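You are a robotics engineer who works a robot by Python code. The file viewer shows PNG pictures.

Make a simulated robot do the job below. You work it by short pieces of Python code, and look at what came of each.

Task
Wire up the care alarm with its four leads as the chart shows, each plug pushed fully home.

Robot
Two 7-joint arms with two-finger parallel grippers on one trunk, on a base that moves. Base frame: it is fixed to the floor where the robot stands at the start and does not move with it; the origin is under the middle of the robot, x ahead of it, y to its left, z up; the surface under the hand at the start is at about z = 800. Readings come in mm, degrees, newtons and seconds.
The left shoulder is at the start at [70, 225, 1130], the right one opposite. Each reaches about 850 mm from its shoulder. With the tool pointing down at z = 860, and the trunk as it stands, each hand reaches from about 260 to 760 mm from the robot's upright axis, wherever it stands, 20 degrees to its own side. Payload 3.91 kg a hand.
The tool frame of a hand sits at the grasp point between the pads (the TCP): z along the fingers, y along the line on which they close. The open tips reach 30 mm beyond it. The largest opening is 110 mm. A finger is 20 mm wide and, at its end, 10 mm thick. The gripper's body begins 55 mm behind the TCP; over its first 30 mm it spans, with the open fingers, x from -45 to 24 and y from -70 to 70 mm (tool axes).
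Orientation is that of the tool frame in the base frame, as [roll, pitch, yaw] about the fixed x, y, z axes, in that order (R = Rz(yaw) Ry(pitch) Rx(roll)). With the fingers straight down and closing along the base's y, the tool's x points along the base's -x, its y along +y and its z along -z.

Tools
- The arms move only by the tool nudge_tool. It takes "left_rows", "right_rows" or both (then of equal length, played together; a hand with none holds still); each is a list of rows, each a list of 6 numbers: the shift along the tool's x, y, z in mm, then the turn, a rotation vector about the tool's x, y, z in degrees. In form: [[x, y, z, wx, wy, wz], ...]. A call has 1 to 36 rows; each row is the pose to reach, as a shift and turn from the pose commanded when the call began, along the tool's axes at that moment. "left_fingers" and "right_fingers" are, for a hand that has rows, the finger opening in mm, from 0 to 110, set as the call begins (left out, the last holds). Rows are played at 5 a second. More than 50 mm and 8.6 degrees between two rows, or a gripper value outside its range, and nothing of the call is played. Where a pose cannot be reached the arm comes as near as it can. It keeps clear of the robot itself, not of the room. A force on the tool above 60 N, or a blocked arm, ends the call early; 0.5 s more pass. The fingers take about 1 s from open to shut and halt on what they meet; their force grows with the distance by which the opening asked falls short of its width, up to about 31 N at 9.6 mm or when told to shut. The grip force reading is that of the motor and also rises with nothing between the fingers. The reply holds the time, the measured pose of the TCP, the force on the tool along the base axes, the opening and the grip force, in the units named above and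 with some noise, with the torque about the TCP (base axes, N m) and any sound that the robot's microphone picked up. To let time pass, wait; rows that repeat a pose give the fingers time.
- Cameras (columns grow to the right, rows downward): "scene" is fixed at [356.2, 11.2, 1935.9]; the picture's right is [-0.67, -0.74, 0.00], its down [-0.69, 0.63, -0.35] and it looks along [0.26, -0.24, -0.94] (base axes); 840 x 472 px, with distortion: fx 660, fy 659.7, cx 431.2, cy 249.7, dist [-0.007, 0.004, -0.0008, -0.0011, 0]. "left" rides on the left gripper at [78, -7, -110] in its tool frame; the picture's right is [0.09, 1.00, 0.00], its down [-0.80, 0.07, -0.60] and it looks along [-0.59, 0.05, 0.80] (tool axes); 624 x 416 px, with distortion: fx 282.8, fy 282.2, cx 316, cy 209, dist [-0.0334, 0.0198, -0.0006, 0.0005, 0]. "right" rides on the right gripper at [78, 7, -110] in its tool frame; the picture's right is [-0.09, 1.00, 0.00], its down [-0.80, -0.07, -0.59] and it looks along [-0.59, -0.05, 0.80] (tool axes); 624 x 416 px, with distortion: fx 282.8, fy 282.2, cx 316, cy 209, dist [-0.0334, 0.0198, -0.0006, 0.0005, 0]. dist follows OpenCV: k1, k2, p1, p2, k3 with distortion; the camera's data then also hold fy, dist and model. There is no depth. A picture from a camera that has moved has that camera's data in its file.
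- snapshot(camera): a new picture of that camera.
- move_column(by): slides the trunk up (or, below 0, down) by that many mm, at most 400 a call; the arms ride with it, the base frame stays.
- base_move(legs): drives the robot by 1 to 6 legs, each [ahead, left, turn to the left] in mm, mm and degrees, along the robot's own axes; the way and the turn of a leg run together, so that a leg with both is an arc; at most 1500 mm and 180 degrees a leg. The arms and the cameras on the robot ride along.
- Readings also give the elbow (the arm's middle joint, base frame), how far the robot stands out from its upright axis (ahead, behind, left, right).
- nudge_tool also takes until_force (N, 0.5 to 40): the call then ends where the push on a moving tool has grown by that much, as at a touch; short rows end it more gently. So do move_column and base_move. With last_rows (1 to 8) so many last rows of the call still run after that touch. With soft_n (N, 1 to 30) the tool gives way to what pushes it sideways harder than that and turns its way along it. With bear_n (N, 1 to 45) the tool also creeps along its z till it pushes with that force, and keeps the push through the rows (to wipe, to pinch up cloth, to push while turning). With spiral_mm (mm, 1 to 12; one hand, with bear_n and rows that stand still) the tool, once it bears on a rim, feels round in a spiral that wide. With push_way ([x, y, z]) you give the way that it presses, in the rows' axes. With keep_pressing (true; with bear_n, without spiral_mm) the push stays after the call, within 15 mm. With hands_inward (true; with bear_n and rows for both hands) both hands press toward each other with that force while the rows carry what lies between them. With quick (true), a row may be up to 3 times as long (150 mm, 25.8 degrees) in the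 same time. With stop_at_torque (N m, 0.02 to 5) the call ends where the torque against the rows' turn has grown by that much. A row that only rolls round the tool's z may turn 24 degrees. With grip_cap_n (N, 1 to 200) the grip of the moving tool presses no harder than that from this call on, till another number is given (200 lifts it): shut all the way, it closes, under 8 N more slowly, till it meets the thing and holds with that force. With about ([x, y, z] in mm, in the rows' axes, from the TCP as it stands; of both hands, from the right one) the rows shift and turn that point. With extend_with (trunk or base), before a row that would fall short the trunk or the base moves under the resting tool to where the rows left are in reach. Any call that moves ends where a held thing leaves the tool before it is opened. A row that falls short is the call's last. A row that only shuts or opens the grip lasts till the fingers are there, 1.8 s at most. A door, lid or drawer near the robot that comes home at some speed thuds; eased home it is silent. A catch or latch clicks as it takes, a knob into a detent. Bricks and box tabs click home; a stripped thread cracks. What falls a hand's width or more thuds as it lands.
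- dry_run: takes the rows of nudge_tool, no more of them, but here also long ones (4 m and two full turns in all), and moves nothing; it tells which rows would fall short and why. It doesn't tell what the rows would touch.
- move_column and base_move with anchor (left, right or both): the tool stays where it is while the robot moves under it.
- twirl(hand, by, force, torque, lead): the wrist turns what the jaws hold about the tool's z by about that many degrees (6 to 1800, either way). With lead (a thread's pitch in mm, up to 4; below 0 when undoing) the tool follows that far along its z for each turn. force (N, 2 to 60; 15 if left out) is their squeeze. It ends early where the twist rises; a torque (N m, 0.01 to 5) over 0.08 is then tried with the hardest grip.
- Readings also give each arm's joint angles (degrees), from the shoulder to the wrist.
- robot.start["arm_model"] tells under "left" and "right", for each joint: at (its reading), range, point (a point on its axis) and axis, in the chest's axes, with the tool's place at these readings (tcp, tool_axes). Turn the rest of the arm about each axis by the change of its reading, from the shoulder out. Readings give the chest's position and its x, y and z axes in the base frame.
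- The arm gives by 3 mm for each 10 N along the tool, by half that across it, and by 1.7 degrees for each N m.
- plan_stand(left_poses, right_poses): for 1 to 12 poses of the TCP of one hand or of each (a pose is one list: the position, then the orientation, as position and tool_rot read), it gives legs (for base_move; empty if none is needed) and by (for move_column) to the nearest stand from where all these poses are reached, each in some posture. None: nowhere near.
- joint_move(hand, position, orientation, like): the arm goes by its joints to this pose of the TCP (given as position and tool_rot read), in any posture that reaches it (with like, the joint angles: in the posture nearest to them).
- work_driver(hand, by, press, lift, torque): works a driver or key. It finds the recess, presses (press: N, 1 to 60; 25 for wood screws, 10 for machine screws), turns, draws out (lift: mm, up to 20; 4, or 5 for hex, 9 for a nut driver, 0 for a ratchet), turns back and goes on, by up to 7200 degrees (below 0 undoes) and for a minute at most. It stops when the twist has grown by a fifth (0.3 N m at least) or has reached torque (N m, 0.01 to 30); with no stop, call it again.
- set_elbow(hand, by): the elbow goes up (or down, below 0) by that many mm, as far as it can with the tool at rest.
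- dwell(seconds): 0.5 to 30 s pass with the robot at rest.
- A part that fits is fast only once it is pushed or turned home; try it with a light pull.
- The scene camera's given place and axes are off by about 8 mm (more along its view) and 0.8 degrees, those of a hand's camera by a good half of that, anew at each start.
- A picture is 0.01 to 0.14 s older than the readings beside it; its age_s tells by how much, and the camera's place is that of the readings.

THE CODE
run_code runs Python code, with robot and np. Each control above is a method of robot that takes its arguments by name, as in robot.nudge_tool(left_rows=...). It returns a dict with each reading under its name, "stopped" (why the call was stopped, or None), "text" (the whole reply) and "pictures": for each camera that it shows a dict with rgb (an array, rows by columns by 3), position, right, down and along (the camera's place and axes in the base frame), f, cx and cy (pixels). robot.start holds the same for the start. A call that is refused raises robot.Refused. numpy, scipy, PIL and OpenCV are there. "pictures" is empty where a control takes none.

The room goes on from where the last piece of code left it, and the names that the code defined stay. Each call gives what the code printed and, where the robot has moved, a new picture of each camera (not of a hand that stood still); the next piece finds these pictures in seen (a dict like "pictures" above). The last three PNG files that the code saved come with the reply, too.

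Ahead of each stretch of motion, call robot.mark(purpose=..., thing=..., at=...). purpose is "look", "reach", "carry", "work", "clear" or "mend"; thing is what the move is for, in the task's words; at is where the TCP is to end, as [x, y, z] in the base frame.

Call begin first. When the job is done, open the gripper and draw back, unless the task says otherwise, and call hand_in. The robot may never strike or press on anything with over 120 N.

Request:
begin()

```text
The code runs in /workdir/runs/start0.
clock: 0.0
left_position: [440.7, 324.8, 1037.0]
left_tool_rot: [180.0, -0.1, 179.9]
left_contact_force: [-0.3, 0.2, -0.1]
left_moment: [-0.03, 0.01, -0.02]
left_width: 109.9
left_grasp_force: 0.0
left_joint angles: [-18.5, 136.4, 25.5, 108.7, -72.7, 40.4, 133.4]
left_elbow: [159.0, 428.1, 1334.3]
right_position: [356.8, -528.7, 1058.7]
right_tool_rot: [-180.0, -0.2, 180.0]
right_contact_force: [-0.7, -0.5, 0.1]
right_moment: [0.01, 0.01, 0.0]
right_width: 110.2
right_grasp_force: 0.2
right_joint angles: [6.8, 129.8, -9.9, 96.1, -83.8, 39.0, 92.4]
right_elbow: [70.4, -456.9, 1318.1]
trunk travel left (down, up): [-625.0, 315.0]
robot x, y, heading: [2.3, 0.3, -0.0]
stands out: [493.0, 265.0, 506.0, 599.0]
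chest position: [2.8, -0.9, 1129.6]
chest axes: [[1.0, 0.0, -0.0029], [0.0, 1.0, 0.0007], [0.0029, -0.0007, 1.0]]
at 0 s; pictures: scene, right, left
```

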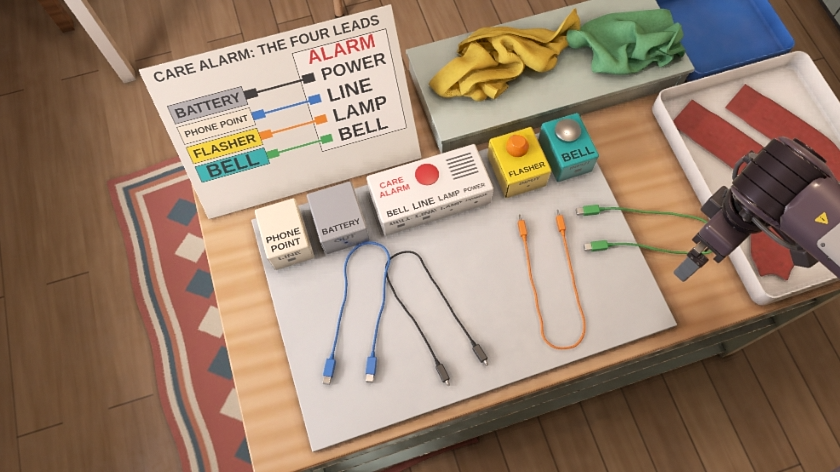

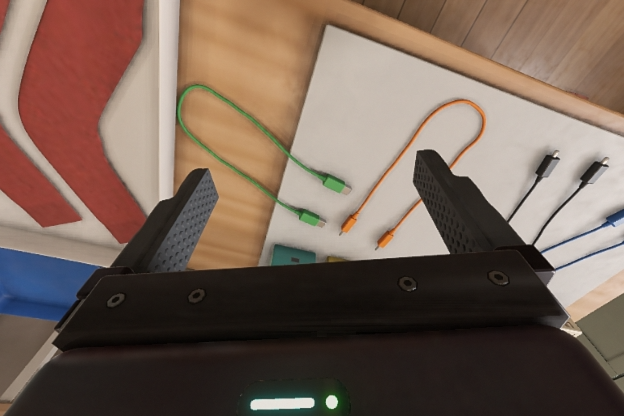

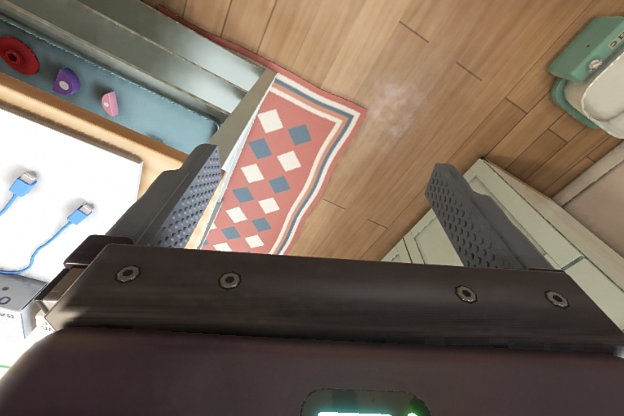

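```python
import numpy as np, cv2, json
from PIL import Image
S=robot.start
print(S.keys())
for k,v in S['pictures'].items():
    print(k,{a:(b if a!='rgb' else b.shape) for a,b in v.items()})
print(json.dumps(S['arm_model'],default=str))
def up(img,box,s,name):
    x0,y0,x1,y1=box
    im=cv2.resize(img[y0:y1,x0:x1],None,fx=s,fy=s,interpolation=cv2.INTER_CUBIC)
    Image.fromarray(im).save(name)
sc=S['pictures']['scene']['rgb']
up(sc,(230,100,630,300),4,'a.png')
up(sc,(290,180,730,420),3.5,'b.png')
up(S['pictures']['right']['rgb'],(160,60,624,290),3,'c.png')
```

```text
dict_keys(['stopped', 'text', 'clock', 'left_position', 'left_tool_rot', 'left_contact_force', 'left_moment', 'left_width', 'left_grasp_force', 'left_joint angles', 'left_elbow', 'right_position', 'right_tool_rot', 'right_contact_force', 'right_moment', 'right_width', 'right_grasp_force', 'right_joint angles', 'right_elbow', 'trunk travel left (down, up)', 'robot x, y, heading', 'stands out', 'chest position', 'chest axes', 'pictures', 'arm_model'])
scene {'position': array([ 356.2,   11.2, 1935.9]), 'right': array([-0.6714, -0.7411,  0.    ]), 'down': array([-0.6932,  0.628 , -0.3537]), 'along': array([ 0.2622, -0.2375, -0.9354]), 'f': 660.0, 'cx': 431.2, 'cy': 249.7, 'fy': 659.7, 'dist': array([-0.007 ,  0.004 , -0.0008, -0.0011,  0.    ]), 'model': 'radial', 'age_s': 0.03, 'rgb': (472, 840, 3)}
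right {'position': array([ 280.7, -521.6, 1169.5]), 'right': array([8.760e-02, 9.962e-01, 1.000e-04]), 'down': array([ 0.8023, -0.0706,  0.5928]), 'along': array([ 0.5905, -0.0518, -0.8054]), 'f': 282.8, 'cx': 316.0, 'cy': 209.0, 'fy': 282.2, 'dist': array([-0.0334,  0.0198, -0.0006,  0.0005,  0.    ]), 'model': 'radial', 'age_s': 0.037, 'rgb': (416, 624, 3)}
left {'position': array([ 363.6,  318.4, 1146.3]), 'right': array([-0.0888,  0.996 ,  0.002 ]), 'down': array([0.8024, 0.0704, 0.5926]), 'along': array([ 0.59  ,  0.0542, -0.8055]), 'f': 282.8, 'cx': 316.0, 'cy': 209.0, 'fy': 282.2, 'dist': array([-0.0334,  0.0198, -0.0006,  0.0005,  0.    ]), 'model': 'radial', 'age_s': 0.05, 'rgb': (416, 624, 3)}
{"left": {"at": [-18.45, 136.39, 25.48, 108.67, -72.75, 40.42, 133.35], "range": [[-66.0, 170.0], [-23.0, 147.0], [-147.0, 147.0], [2.0, 144.0], [-84.0, 84.0], [-115.0, 115.0], [-172.0, 172.0]], "point": [[66.7, 155.8, 0.3], [66.7, 225.8, 0.2], [87.2, 287.9, 62.1], [153.9, 426.6, 206.3], [400.1, 290.6, 156.3], [433.8, 325.9, 99.3], [434.0, 325.9, 44.3]], "axis": [[0.0, -1.0, 0.0007], [0.9495, -0.0002, -0.3138], [-0.2272, -0.6902, -0.687], [0.213, 0.6532, -0.7266], [-0.5195, -0.5542, -0.6504], [-0.7271, 0.6865, -0.0042], [-0.0049, 0.0009, 1.0]], "slides": [false, false, false, false, false, false, false], "tcp": [434.7, 325.7, -90.7], "tool_axes": [[-1.0, 0.0, -0.0049], [0.0, 1.0, -0.0009], [0.0049, -0.0009, -1.0]]}, "right": {"at": [6.79, 129.76, -9.89, 96.14, -83.79, 39.04, 92.39], "range": [[-66.0, 170.0], [-23.0, 147.0], [-147.0, 147.0], [2.0, 144.0], [-84.0, 84.0], [-115.0, 115.0], [-172.0, 172.0]], "point": [[66.7, -154.2, 0.5], [66.7, -224.2, 0.5], [59.7, -293.4, 57.7], [63.4, -456.9, 190.9], [347.9, -480.1, 180.8], [350.1, -527.4, 122.6], [350.4, -527.4, 67.6]], "axis":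 [[0.0, -1.0, 0.0007], [-0.9926, -0.0001, -0.121], [-0.0774, -0.7683, 0.6354], [0.0789, 0.6306, 0.7721], [0.0294, -0.7756, 0.6305], [0.9991, 0.0413, 0.0043], [0.0043, -0.0006, -1.0]], "slides": [false, false, false, false, false, false, false], "tcp": [351.0, -527.5, -67.4], "tool_axes": [[-1.0, 0.0004, -0.0043], [0.0004, 1.0, -0.0006], [0.0043, -0.0006, -1.0]]}}
at 0 s; pictures: a.png, b.png, c.png
```

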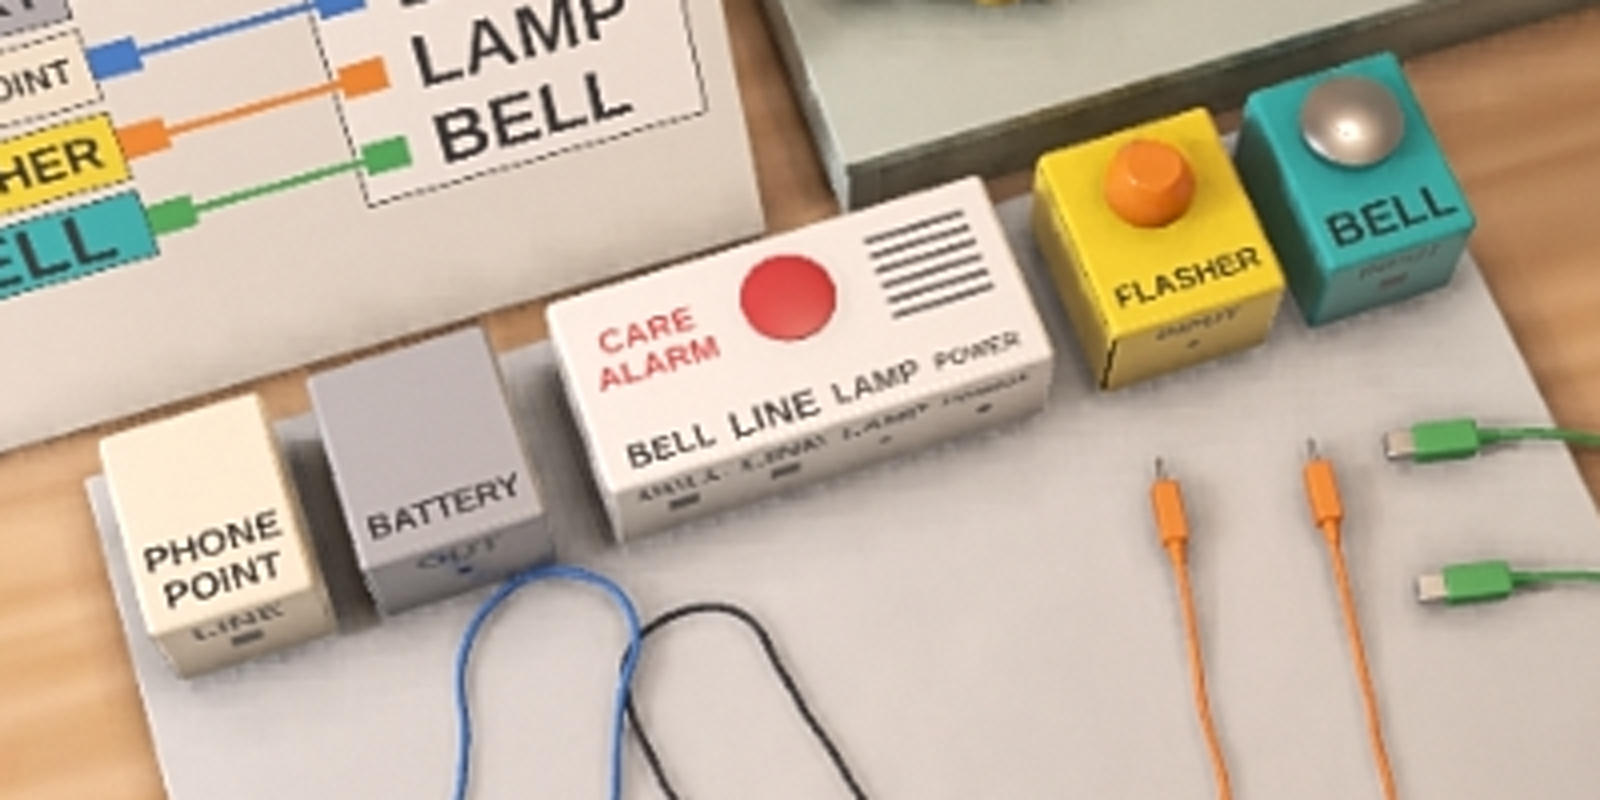

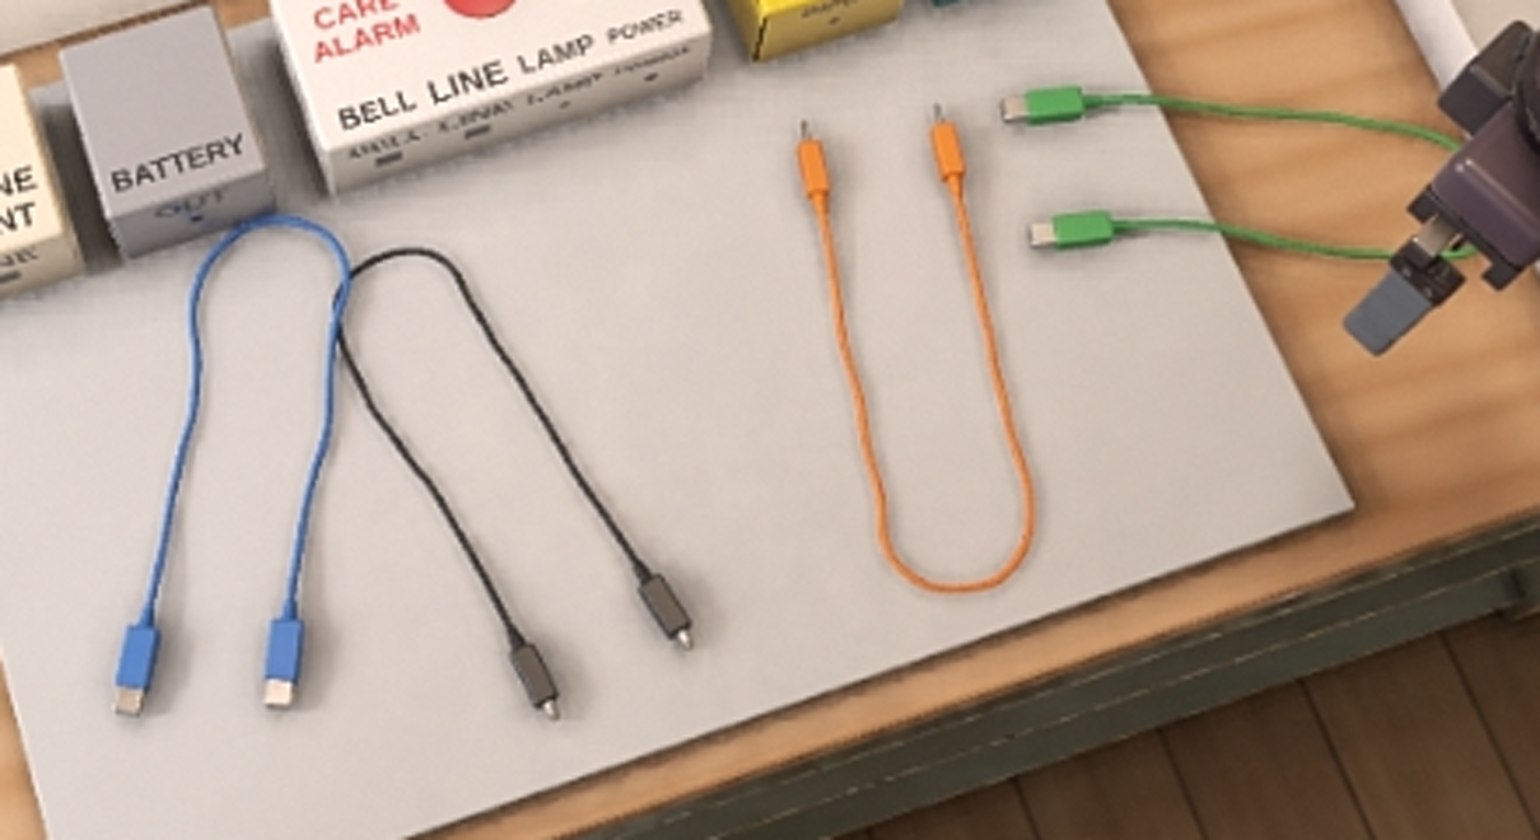

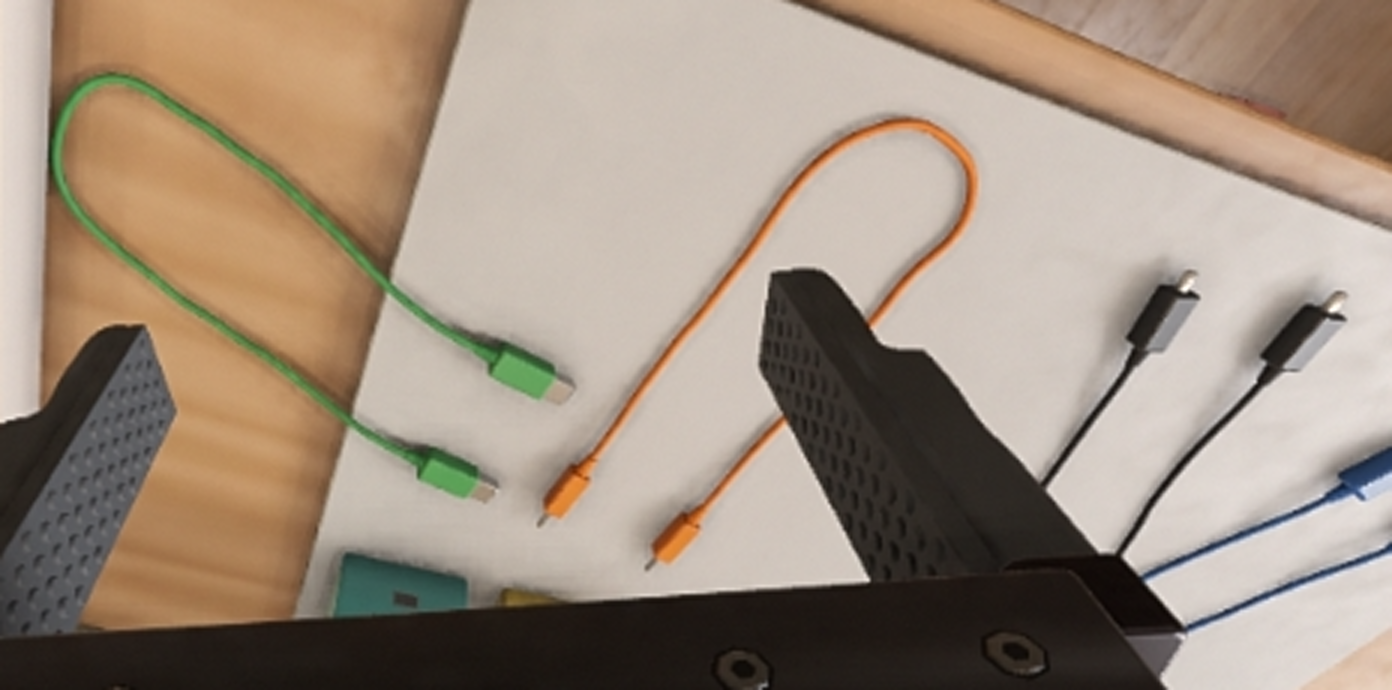

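```python
from scipy.spatial.transform import Rotation as Rot
from scipy.optimize import least_squares
def snap(cam,n=1):
    ps=[robot.snapshot(camera=cam) for i in range(n)]
    p=dict(ps[-1]['pictures'][cam])
    p['rgb']=np.clip(np.mean([q['pictures'][cam]['rgb'].astype(float) for q in ps],0)+.5,0,255).astype(np.uint8)
    for k in ['position','right','down','along']:
        p[k]=np.mean([q['pictures'][cam][k] for q in ps],0)
    p['read']={k:v for k,v in ps[-1].items() if k!='pictures'}
    return p
def K(p): return np.array([[p['f'],0,p['cx']],[0,p['fy'],p['cy']],[0,0,1.]])
def Rc(p):
    M=np.array([p['right'],p['down'],p['along']]).T
    u,s,vt=np.linalg.svd(M); return u@vt
def ray(p,uv):
    n=cv2.undistortPoints(np.array([[uv]],float),K(p),np.array(p['dist']))[0,0]
    d=Rc(p)@np.array([n[0],n[1],1.]); return d/np.linalg.norm(d)
def onz(p,uv,z):
    d=ray(p,uv); o=np.array(p['position']); return o+d*(z-o[2])/d[2]
def proj(p,X):
    X=np.atleast_2d(np.array(X,float)); Y=(X-p['position'])@Rc(p)
    x=Y[:,0]/Y[:,2]; y=Y[:,1]/Y[:,2]; k1,k2,p1,p2,k3=p['dist']; r2=x*x+y*y
    c=1+k1*r2+k2*r2**2+k3*r2**3
    xd=x*c+2*p1*x*y+p2*(r2+2*x*x); yd=y*c+p1*(r2+2*y*y)+2*p2*x*y
    return np.stack([p['f']*xd+p['cx'],p['fy']*yd+p['cy']],1)
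def tri(obs):
    A=np.zeros((3,3));b=np.zeros(3)
    for p,uv in obs:
        d=ray(p,uv);M=np.eye(3)-np.outer(d,d);A+=M;b+=M@p['position']
    X=np.linalg.solve(A,b)
    return X,[np.round(proj(p,X)[0]-uv,1) for p,uv in obs]
def ortho(p,z,xr,yr,s):
    xs=np.arange(xr[1],xr[0],-1/s); ys=np.arange(yr[1],yr[0],-1/s)
    X,Y=np.meshgrid(xs,ys,indexing='ij')
    uv=proj(p,np.stack([X.ravel(),Y.ravel(),np.full(X.size,z)],1)).reshape(X.shape+(2,)).astype(np.float32)
    im=cv2.remap(p['rgb'],uv[...,0],uv[...,1],cv2.INTER_CUBIC)
    for x in range(int(np.ceil(xr[0]/100))*100,int(xr[1]),100):
        r=int((xr[1]-x)*s); cv2.line(im,(0,r),(im.shape[1],r),(255,255,0),1); cv2.putText(im,str(x),(2,r-2),0,.5,(255,0,0),1)
    for y in range(int(np.ceil(yr[0]/100))*100,int(yr[1]),100):
        c=int((yr[1]-y)*s); cv2.line(im,(c,0),(c,im.shape[0]),(255,255,0),1); cv2.putText(im,str(y),(c+2,14),0,.5,(255,0,0),1)
    return im
sc0=snap('scene',8); r0=snap('right',8); l0=snap('left',8)
print(sc0['read']['clock'],l0['read']['clock'])
Image.fromarray(ortho(sc0,800,(100,1000),(-800,300),1.3)).save('a.png')
Image.fromarray(ortho(r0,800,(100,1000),(-800,300),1.3)).save('b.png')
up(sc0['rgb'],(130,0,430,230),4,'c.png')
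```

```text
Traceback (most recent call last):
  File "code2", line 44, in <module>
    print(sc0['read']['clock'],l0['read']['clock'])
          ~~~~~~~~~~~^^^^^^^^^
KeyError: 'clock'
at 0 s; pictures: none, as the robot has not moved
```

```python
print(sc0['read'])
Image.fromarray(ortho(sc0,800,(100,1000),(-800,300),1.3)).save('a.png')
Image.fromarray(ortho(r0,800,(100,1000),(-800,300),1.3)).save('b.png')
up(sc0['rgb'],(130,0,430,230),4,'c.png')
```

```text
{'stopped': None, 'text': 'taken', 'taken': ''}
at 0 s; pictures: a.png, b.png, c.png
```

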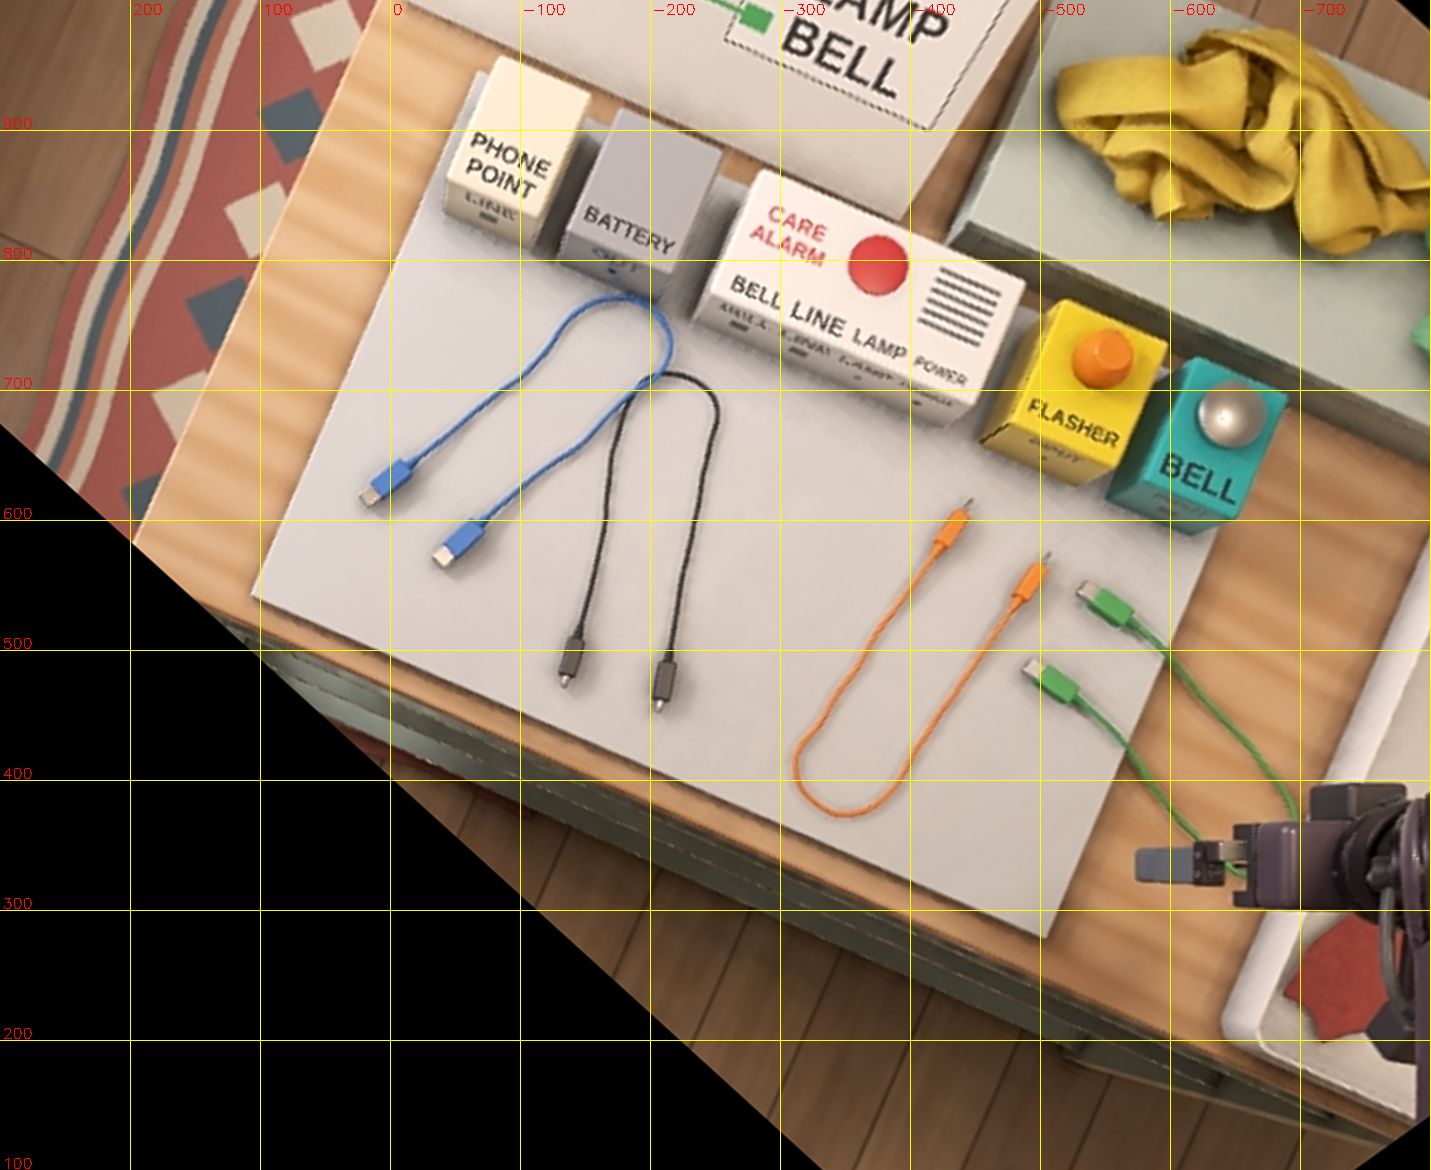

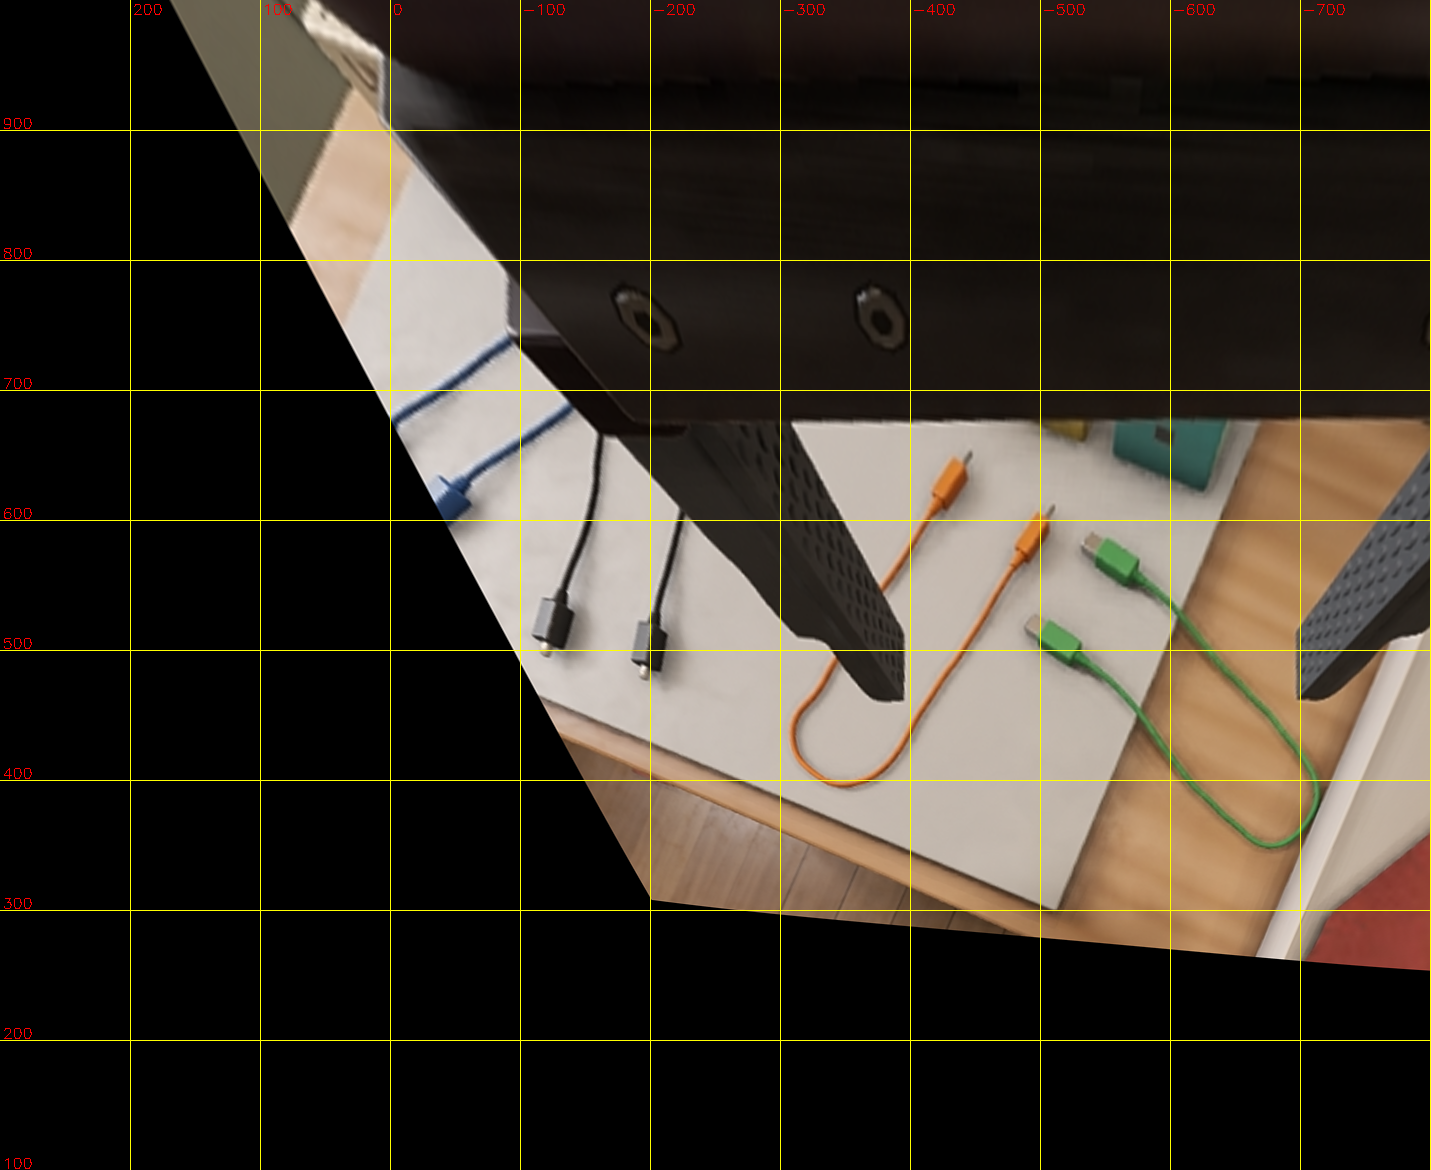

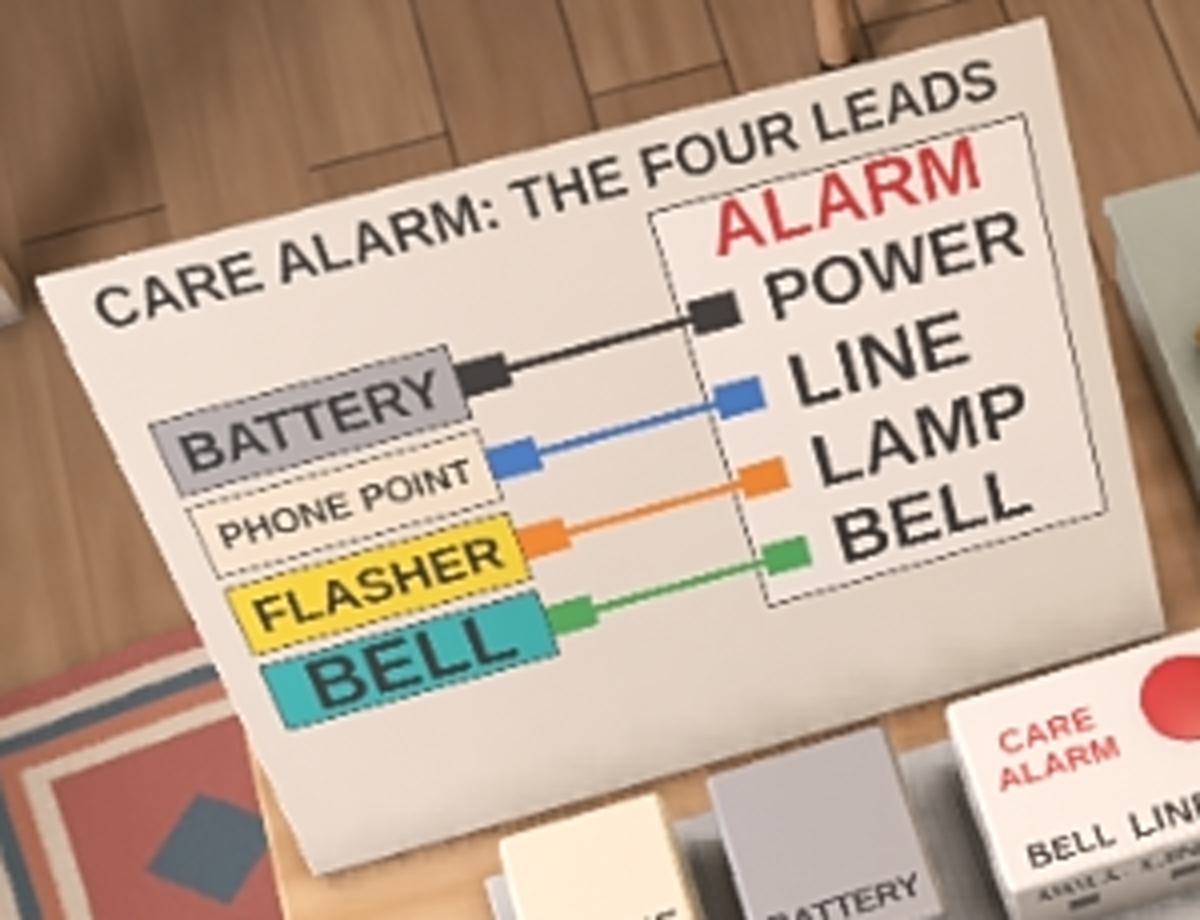

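```python
for i in range(5):
    q=robot.snapshot(camera='right')['pictures']['right']; print(q['position'],q['along'],q['right'])
a=np.radians(-23.3); U=np.array([np.cos(a),np.sin(a),0]); V=np.array([-np.sin(a),np.cos(a),0]); Z=np.array([0,0,1.])
def W(u,v,z): return U*u+V*v+Z*z
def Rtool(head):  # fingers down, tool -x along heading (deg)
    return Rot.from_euler('xyz',[180,0,180+head],degrees=True).as_matrix()
def eul(R): return Rot.from_matrix(R).as_euler('xyz',degrees=True)
def pose(u,v,z,h): return [float(x) for x in list(W(u,v,z))+list(eul(Rtool(h-23.3)))]
P=[pose(790,262,875,0),pose(790,-305,875,0),pose(790,0,875,0),pose(720,-300,845,78),pose(520,0,845,190),pose(590,249,845,163)]
print(robot.plan_stand(right_poses=P))
print(robot.plan_stand(right_poses=P[1:4]))
print(robot.plan_stand(right_poses=[P[0],P[2],P[4],P[5]]))
up(l0['rgb'],(0,0,380,400),3,'a.png')
up(r0['rgb'],(100,120,560,300),3.4,'b.png')
```

```text
[ 280.7 -521.6 1169.5] [ 0.5905 -0.0518 -0.8054] [8.760e-02 9.962e-01 1.000e-04]
[ 280.7 -521.6 1169.5] [ 0.5905 -0.0518 -0.8054] [8.760e-02 9.962e-01 1.000e-04]
[ 280.7 -521.6 1169.5] [ 0.5905 -0.0518 -0.8054] [8.760e-02 9.962e-01 1.000e-04]
[ 280.7 -521.6 1169.5] [ 0.5905 -0.0518 -0.8054] [8.760e-02 9.962e-01 1.000e-04]
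[ 280.7 -521.6 1169.5] [ 0.5905 -0.0518 -0.8054] [8.760e-02 9.962e-01 1.000e-04]
{'stopped': None, 'text': 'legs: [[150.0, 0.0, 0.0], [0.0, 0.0, 30.0]]\nby: 100.0', 'legs': [[150.0, 0.0, 0.0], [0.0, 0.0, 30.0]], 'by': 100.0, 'pictures': {}}
{'stopped': None, 'text': 'legs: [[150.0, -75.0, 0.0]]\nby: 0.0', 'legs': [[150.0, -75.0, 0.0]], 'by': 0.0, 'pictures': {}}
{'stopped': None, 'text': 'legs: [[225.0, 150.0, 0.0]]\nby: 0.0', 'legs': [[225.0, 150.0, 0.0]], 'by': 0.0, 'pictures': {}}
at 0 s; pictures: scene, a.png, b.png
```

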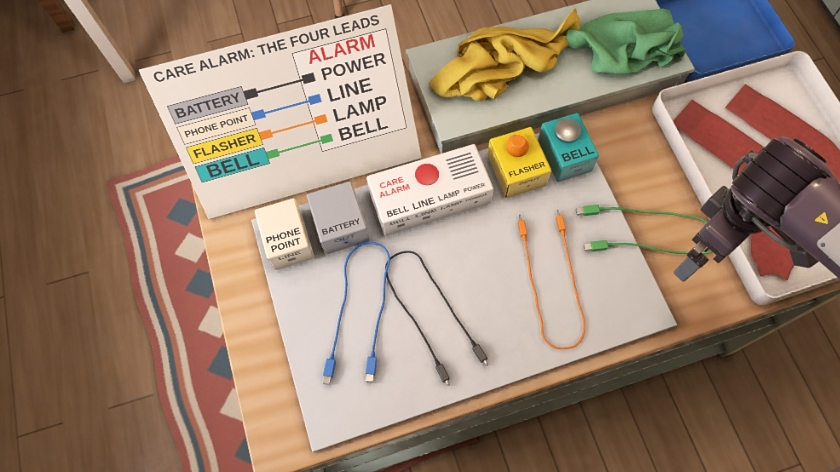

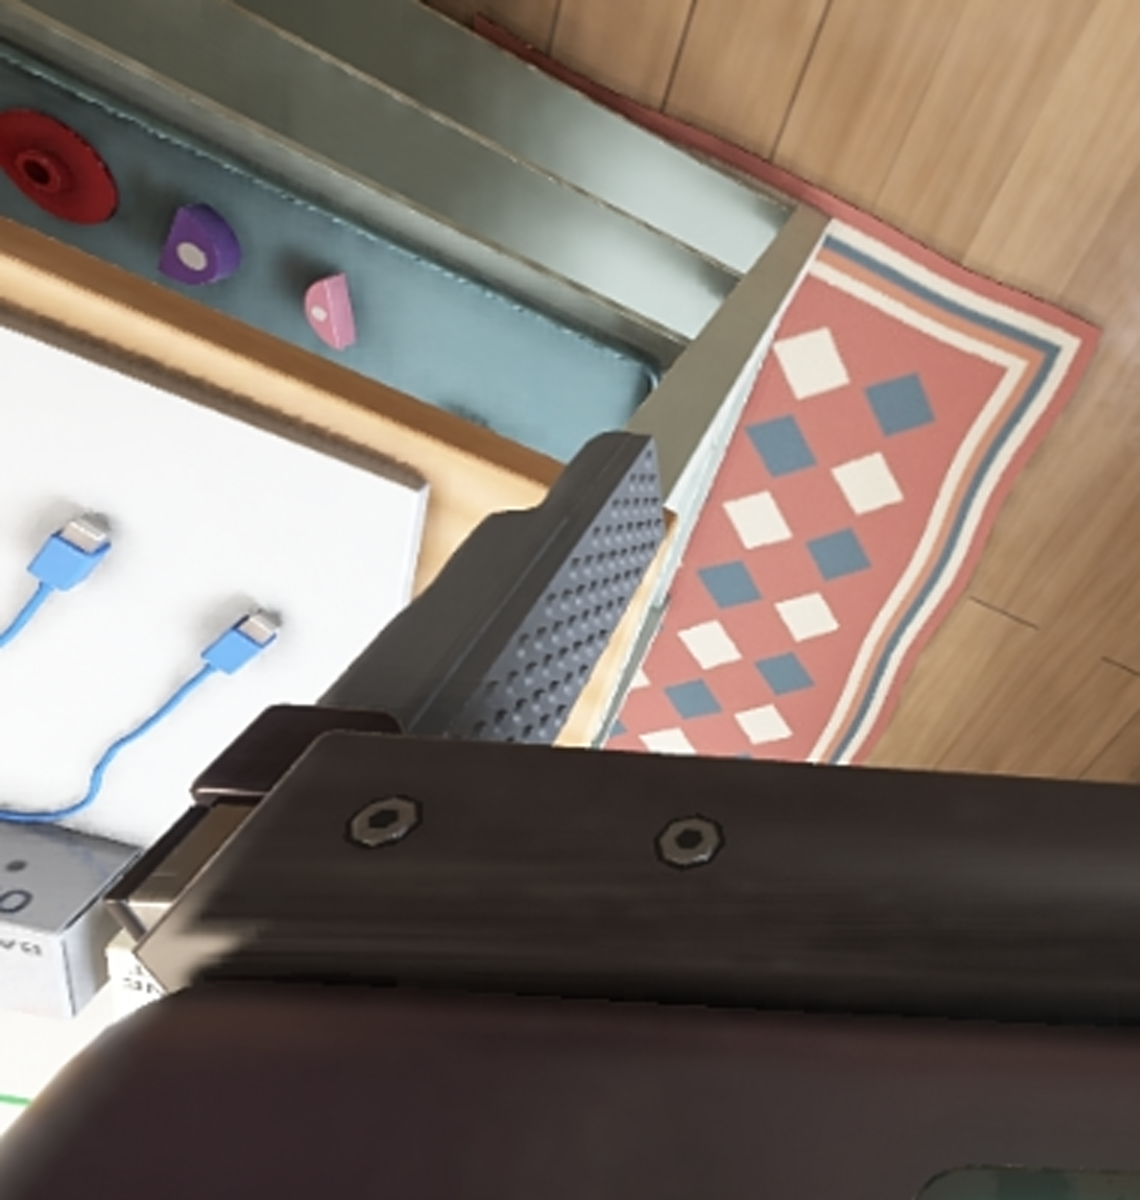

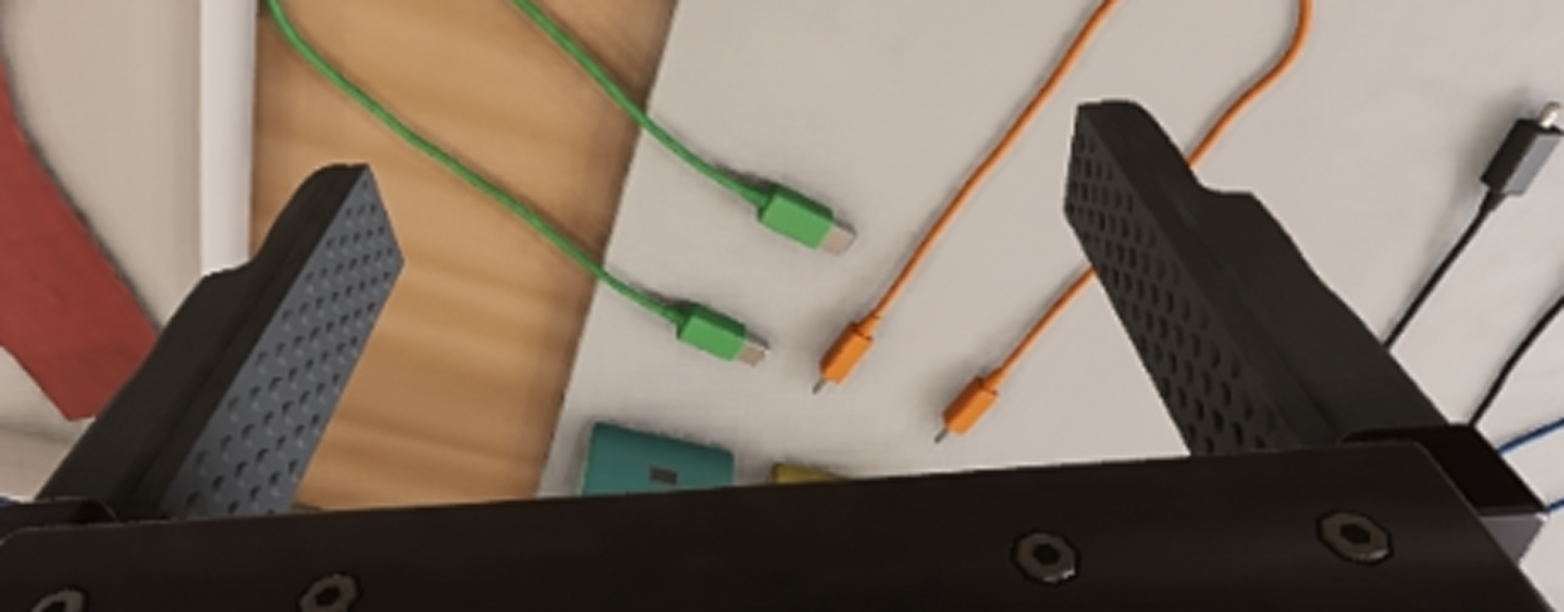

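```python
def c3(x,y): return ((x+.5)/3+160-.5,(y+.5)/3+60-.5)
def b35(x,y): return ((x+.5)/3.5+290-.5,(y+.5)/3.5+180-.5)
def l3(x,y): return ((x+.5)/3-.5,(y+.5)/3-.5)
for n,o in dict(O1=[(sc0,b35(813,168)),(r0,c3(676,538))],O2=[(sc0,b35(947,151)),(r0,c3(566,491))],G1=[(sc0,b35(1055,105)),(r0,c3(448,471))],G2=[(sc0,b35(1084,229)),(r0,c3(523,370))],
   K1=[(sc0,b35(533,672)),(r0,c3(1303,337))],K2=[(sc0,b35(665,602)),(r0,c3(1163,318))],B1=[(sc0,b35(137,655)),(l0,l3(237,646))],B2=[(sc0,b35(285,650)),(l0,l3(67,558))],
   corner=[(sc0,b35(1353,508)),(r0,(326,24))],bell=[(sc0,((1393+.5)/4+229.5,(281+.5)/4+99.5)),(r0,c3(405,599))]).items():
    X,e=tri(o); print(n,X.round(1),np.round([X@U,X@V],1),e)
AM=S['arm_model']
def fk(side,q):
    m=AM[side]; R=np.eye(3); t=np.zeros(3); pts=[]
    for i in range(7):
        ax=np.array(m['axis'][i]); ax=ax/np.linalg.norm(ax); p=np.array(m['point'][i])
        pts.append(R@p+t)
        Ri=Rot.from_rotvec(ax*np.radians(q[i]-m['at'][i])).as_matrix()
        t=t+R@(p-Ri@p); R=R@Ri
    return R@np.array(m['tcp'])+t, R@np.array(m['tool_axes']).T, pts
def ik(side,p,R,q0,w=0.02):
    m=AM[side]; lo=np.array(m['range'])[:,0]+2; hi=np.array(m['range'])[:,1]-2
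    def f(q):
        a,b,_=fk(side,q); return np.r_[a-p,np.degrees(Rot.from_matrix(b@R.T).as_rotvec())*5,w*(q-q0)]
    r=least_squares(f,np.clip(q0,lo+.1,hi-.1),bounds=(lo,hi)); return r.x,np.linalg.norm(r.fun[:6])
def chk(side,base,P,zc=1130):
    Rb=Rot.from_euler('z',base[2],degrees=True).as_matrix(); c=np.array([base[0],base[1],zc])
    for p in P:
        q0=np.array(AM[side]['at'],float)
        R=Rb.T@Rot.from_euler('xyz',p[3:],degrees=True).as_matrix()
        best=None
        for d in (0,-150):
            q1=q0.copy(); q1[6]+=d
            q,e=ik(side,Rb.T@(np.array(p[:3])-c),R,q1)
            if best is None or e<best[1]-.5: best=(q,e)
        print(np.round([np.array(p[:3])@U,np.array(p[:3])@V]),best[0].round(0),round(best[1],1))
for b in [(W(100,0,0)[0],W(100,0,0)[1],0),(W(100,150,0)[0],W(100,150,0)[1],0),(W(110,180,0)[0],W(110,180,0)[1],-23.3)]:
    print(b); chk('right',b,P)
```

```text
O1 [ 594.9 -430.4  825.1] [ 716.7 -160. ] [array([ 0.6, -5.2]), array([ 3.9, -4.5])]
O2 [ 554.1 -488.9  827.9] [ 702.2 -229.9] [array([ 0.9, -5.5]), array([ 4.4, -4.9])]
G1 [ 532.1 -547.3  833.9] [ 705.2 -292.2] [array([ 1.4, -5.1]), array([ 4.6, -4.6])]
G2 [ 476.6 -507.6  831.9] [ 638.5 -277.7] [array([ 0.4, -5.8]), array([ 4.7, -6.1])]
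K1 [ 501.  -141.2  816.8] [516.   68.5] [array([-1.5, -4.4]), array([ 4.2, -5. ])]
K2 [ 483.1 -212.5  818.3] [527.8  -4.1] [array([-1.5, -4.7]), array([ 4.1, -5.5])]
B1 [630.    1.7 830.8] [577.9 250.8] [array([-2.9, -0.9]), array([-2.7, -2.9])]
B2 [585.3 -52.7 830.1] [558.4 183.1] [array([-3.2, -1.4]), array([-3.6, -4. ])]
corner [ 289.1 -509.2  792.7] [ 467.  -353.4] [array([-3.7, -5.7]), array([  1.9, -12.3])]
bell [ 597.7 -576.1  857.5] [ 776.8 -292.7] [array([ 2. , -4.4]), array([ 4.3, -3.6])]
(np.float64(91.84463813430872), np.float64(-39.554550256296494), 0)
[790. 262.] [-64. 145.  56.  89. -47.  17. 170.] 214.4
[ 790. -305.] [-55. 132.  15.  64. -55.  41. 127.] 0.0
[790.   0.] [-64. 145.  46.  76. -60.  26. 155.] 52.1
[ 720. -300.] [-40. 129.   0.  87. -45.  31.  60.] 0.0
[520.   0.] [-55. 145.  44. 124. -55.  11.   4.] 0.0
[590. 249.] [-64. 145.  59. 109. -49.  12.  26.] 164.5
(np.float64(151.17646351875345), np.float64(98.21240694516658), 0)
[790. 262.] [-64. 145.  51.  83. -55.  21. 164.] 115.1
[ 790. -305.] [-62. 128.   2.  43. -46.  56. 115.] 0.0
[790.   0.] [-60. 144.  26.  69. -55.  38. 144.] 0.0
[ 720. -300.] [-39. 122. -13.  70. -41.  41.  42.] 0.0
[520.   0.] [-25. 133.   3. 135. -44.   9. -17.] 0.0
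[590. 249.] [-64. 145.  55. 108. -58.  13.  22.] 54.1
(np.float64(172.2272924090733), np.float64(121.81034335982955), -23.3)
[790. 262.] [-64. 145.  60.  99. -45.  14. 160.] 246.5
[ 790. -305.] [-64. 145.  20.  54. -41.  44. 121.] 70.8
[790.   0.] [-64. 145.  51.  82. -55.  21. 140.] 112.7
[ 720. -300.] [-64. 145.  15.  59. -39.  44.  45.] 25.4
[520.   0.] [-54. 145.  41. 119. -54.  13. -24.] 0.0
[590. 249.] [-64. 145.  61. 117. -50.  10.  10.] 165.2
at 0 s; pictures: none, as the robot has not moved
```

```python
import time
def ik2(side,p,R,q0,marg=4):
    m=AM[side]; lo=np.array(m['range'])[:,0]+marg; hi=np.array(m['range'])[:,1]-marg
    lo[6]=-400;hi[6]=400
    def f(q):
        a,b,_=fk(side,q); return np.r_[a-p,np.degrees(Rot.from_matrix(b@R.T).as_rotvec())*5,0.02*(q-q0)]
    r=least_squares(f,np.clip(q0,lo+.1,hi-.1),bounds=(lo,hi),max_nfev=30); return r.x,np.linalg.norm(r.fun[:6])
t=time.time()
for zc in (1130,1230,1300):
    print('trunk',zc)
    for x in (450,550,620,690):
        row=[]
        for y in (-450,-350,-250,-150,-100,-50,0,50):
            q,e=ik2('right',np.array([x,y,880-zc]),Rtool(0),np.array(AM['right']['at'],float))
            row.append(int(e))
        print(x,row)
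print(time.time()-t)
```

```text
trunk 1130
450 [0, 0, 0, 10, 42, 74, 109, 144]
550 [0, 0, 12, 57, 83, 113, 144, 176]
620 [31, 35, 57, 96, 120, 147, 176, 207]
690 [82, 86, 105, 140, 161, 186, 213, 242]
trunk 1230
450 [0, 0, 0, 48, 77, 109, 142, 176]
550 [15, 22, 48, 91, 117, 145, 175, 208]
620 [63, 68, 90, 128, 152, 178, 207, 237]
690 [113, 117, 136, 170, 192, 216, 243, 271]
trunk 1300
450 [7, 13, 42, 87, 115, 144, 176, 209]
550 [59, 64, 88, 127, 152, 179, 208, 239]
620 [102, 106, 127, 163, 185, 211, 238, 268]
690 [149, 152, 171, 203, 224, 247, 273, 301]
8.601722717285156
at 0 s; pictures: none, as the robot has not moved
```

```python
cur={s:(np.array(S[s+'_position'],float),Rot.from_euler('xyz',S[s+'_tool_rot'],degrees=True).as_matrix()) for s in ('left','right')}
def rowto(side,p,R,ref=None):
    p0,R0=ref or cur[side]
    return [float(x) for x in np.r_[R0.T@(np.array(p)-p0),np.degrees(Rot.from_matrix(R0.T@R).as_rotvec())]]
for p in [(550,-250,880),(620,-250,880),(690,-250,880),(620,-100,880),(620,0,880),(620,100,880),(550,0,880)]:
    r=robot.dry_run(right_rows=[rowto('right',p,Rtool(0))]); print(p,r['text'])
print({k:v for k,v in r.items() if k!='text'})
```

```text
(550, -250, 880) every row is in reach
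(620, -250, 880) right hand would fall short: row 1 (row 1: joint 1, 2 at its end (1 is at the shoulder); short by 54.0 mm and 0.0 degrees; another posture of the arm reaches the last pose; with extend_with the robot looks for a place from which the rows are in reach)
(690, -250, 880) right hand would fall short: row 1 (row 1: joint 1, 2 at its end (1 is at the shoulder); short by 126.0 mm and 0.0 degrees; another posture of the arm reaches the last pose; with extend_with the robot looks for a place from which the rows are in reach)
(620, -100, 880) right hand would fall short: row 1 (row 1: joint 1, 2 at its end (1 is at the shoulder); short by 139.0 mm and 0.0 degrees; another posture of the arm reaches the last pose; with extend_with the robot looks for a place from which the rows are in reach)
(620, 0, 880) right hand would fall short: row 1 (row 1: joint 1, 2, 5 at its end (1 is at the shoulder); short by 213.0 mm and 0.0 degrees; another posture of the arm reaches the last pose; with extend_with the robot looks for a place from which the rows are in reach)
(620, 100, 880) right hand would fall short: row 1 (row 1: joint 1, 2, 5 at its end (1 is at the shoulder); short by 295.0 mm and 0.0 degrees; no clear posture reaches the last pose from here; it does with the base 100.0 mm ahead and 0.0 to the left; it does with the tool turned by [11.0, -11.0, 0.0] degrees about the base axes; with extend_with the robot looks for a place from which the rows are in reach)
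(550, 0, 880) right hand would fall short: row 1 (row 1: joint 1, 2 at its end (1 is at the shoulder); short by 169.0 mm and 0.0 degrees; another posture of the arm reaches the last pose; with extend_with the robot looks for a place from which the rows are in reach)
{'stopped': None, 'right hand would fall short': 'row 1 (row 1: joint 1, 2 at its end (1 is at the shoulder); short by 169.0 mm and 0.0 degrees; another posture of the arm reaches the last pose; with extend_with the robot looks for a place from which the rows are in reach)', 'pictures': {}}
at 0 s; pictures: scene
```

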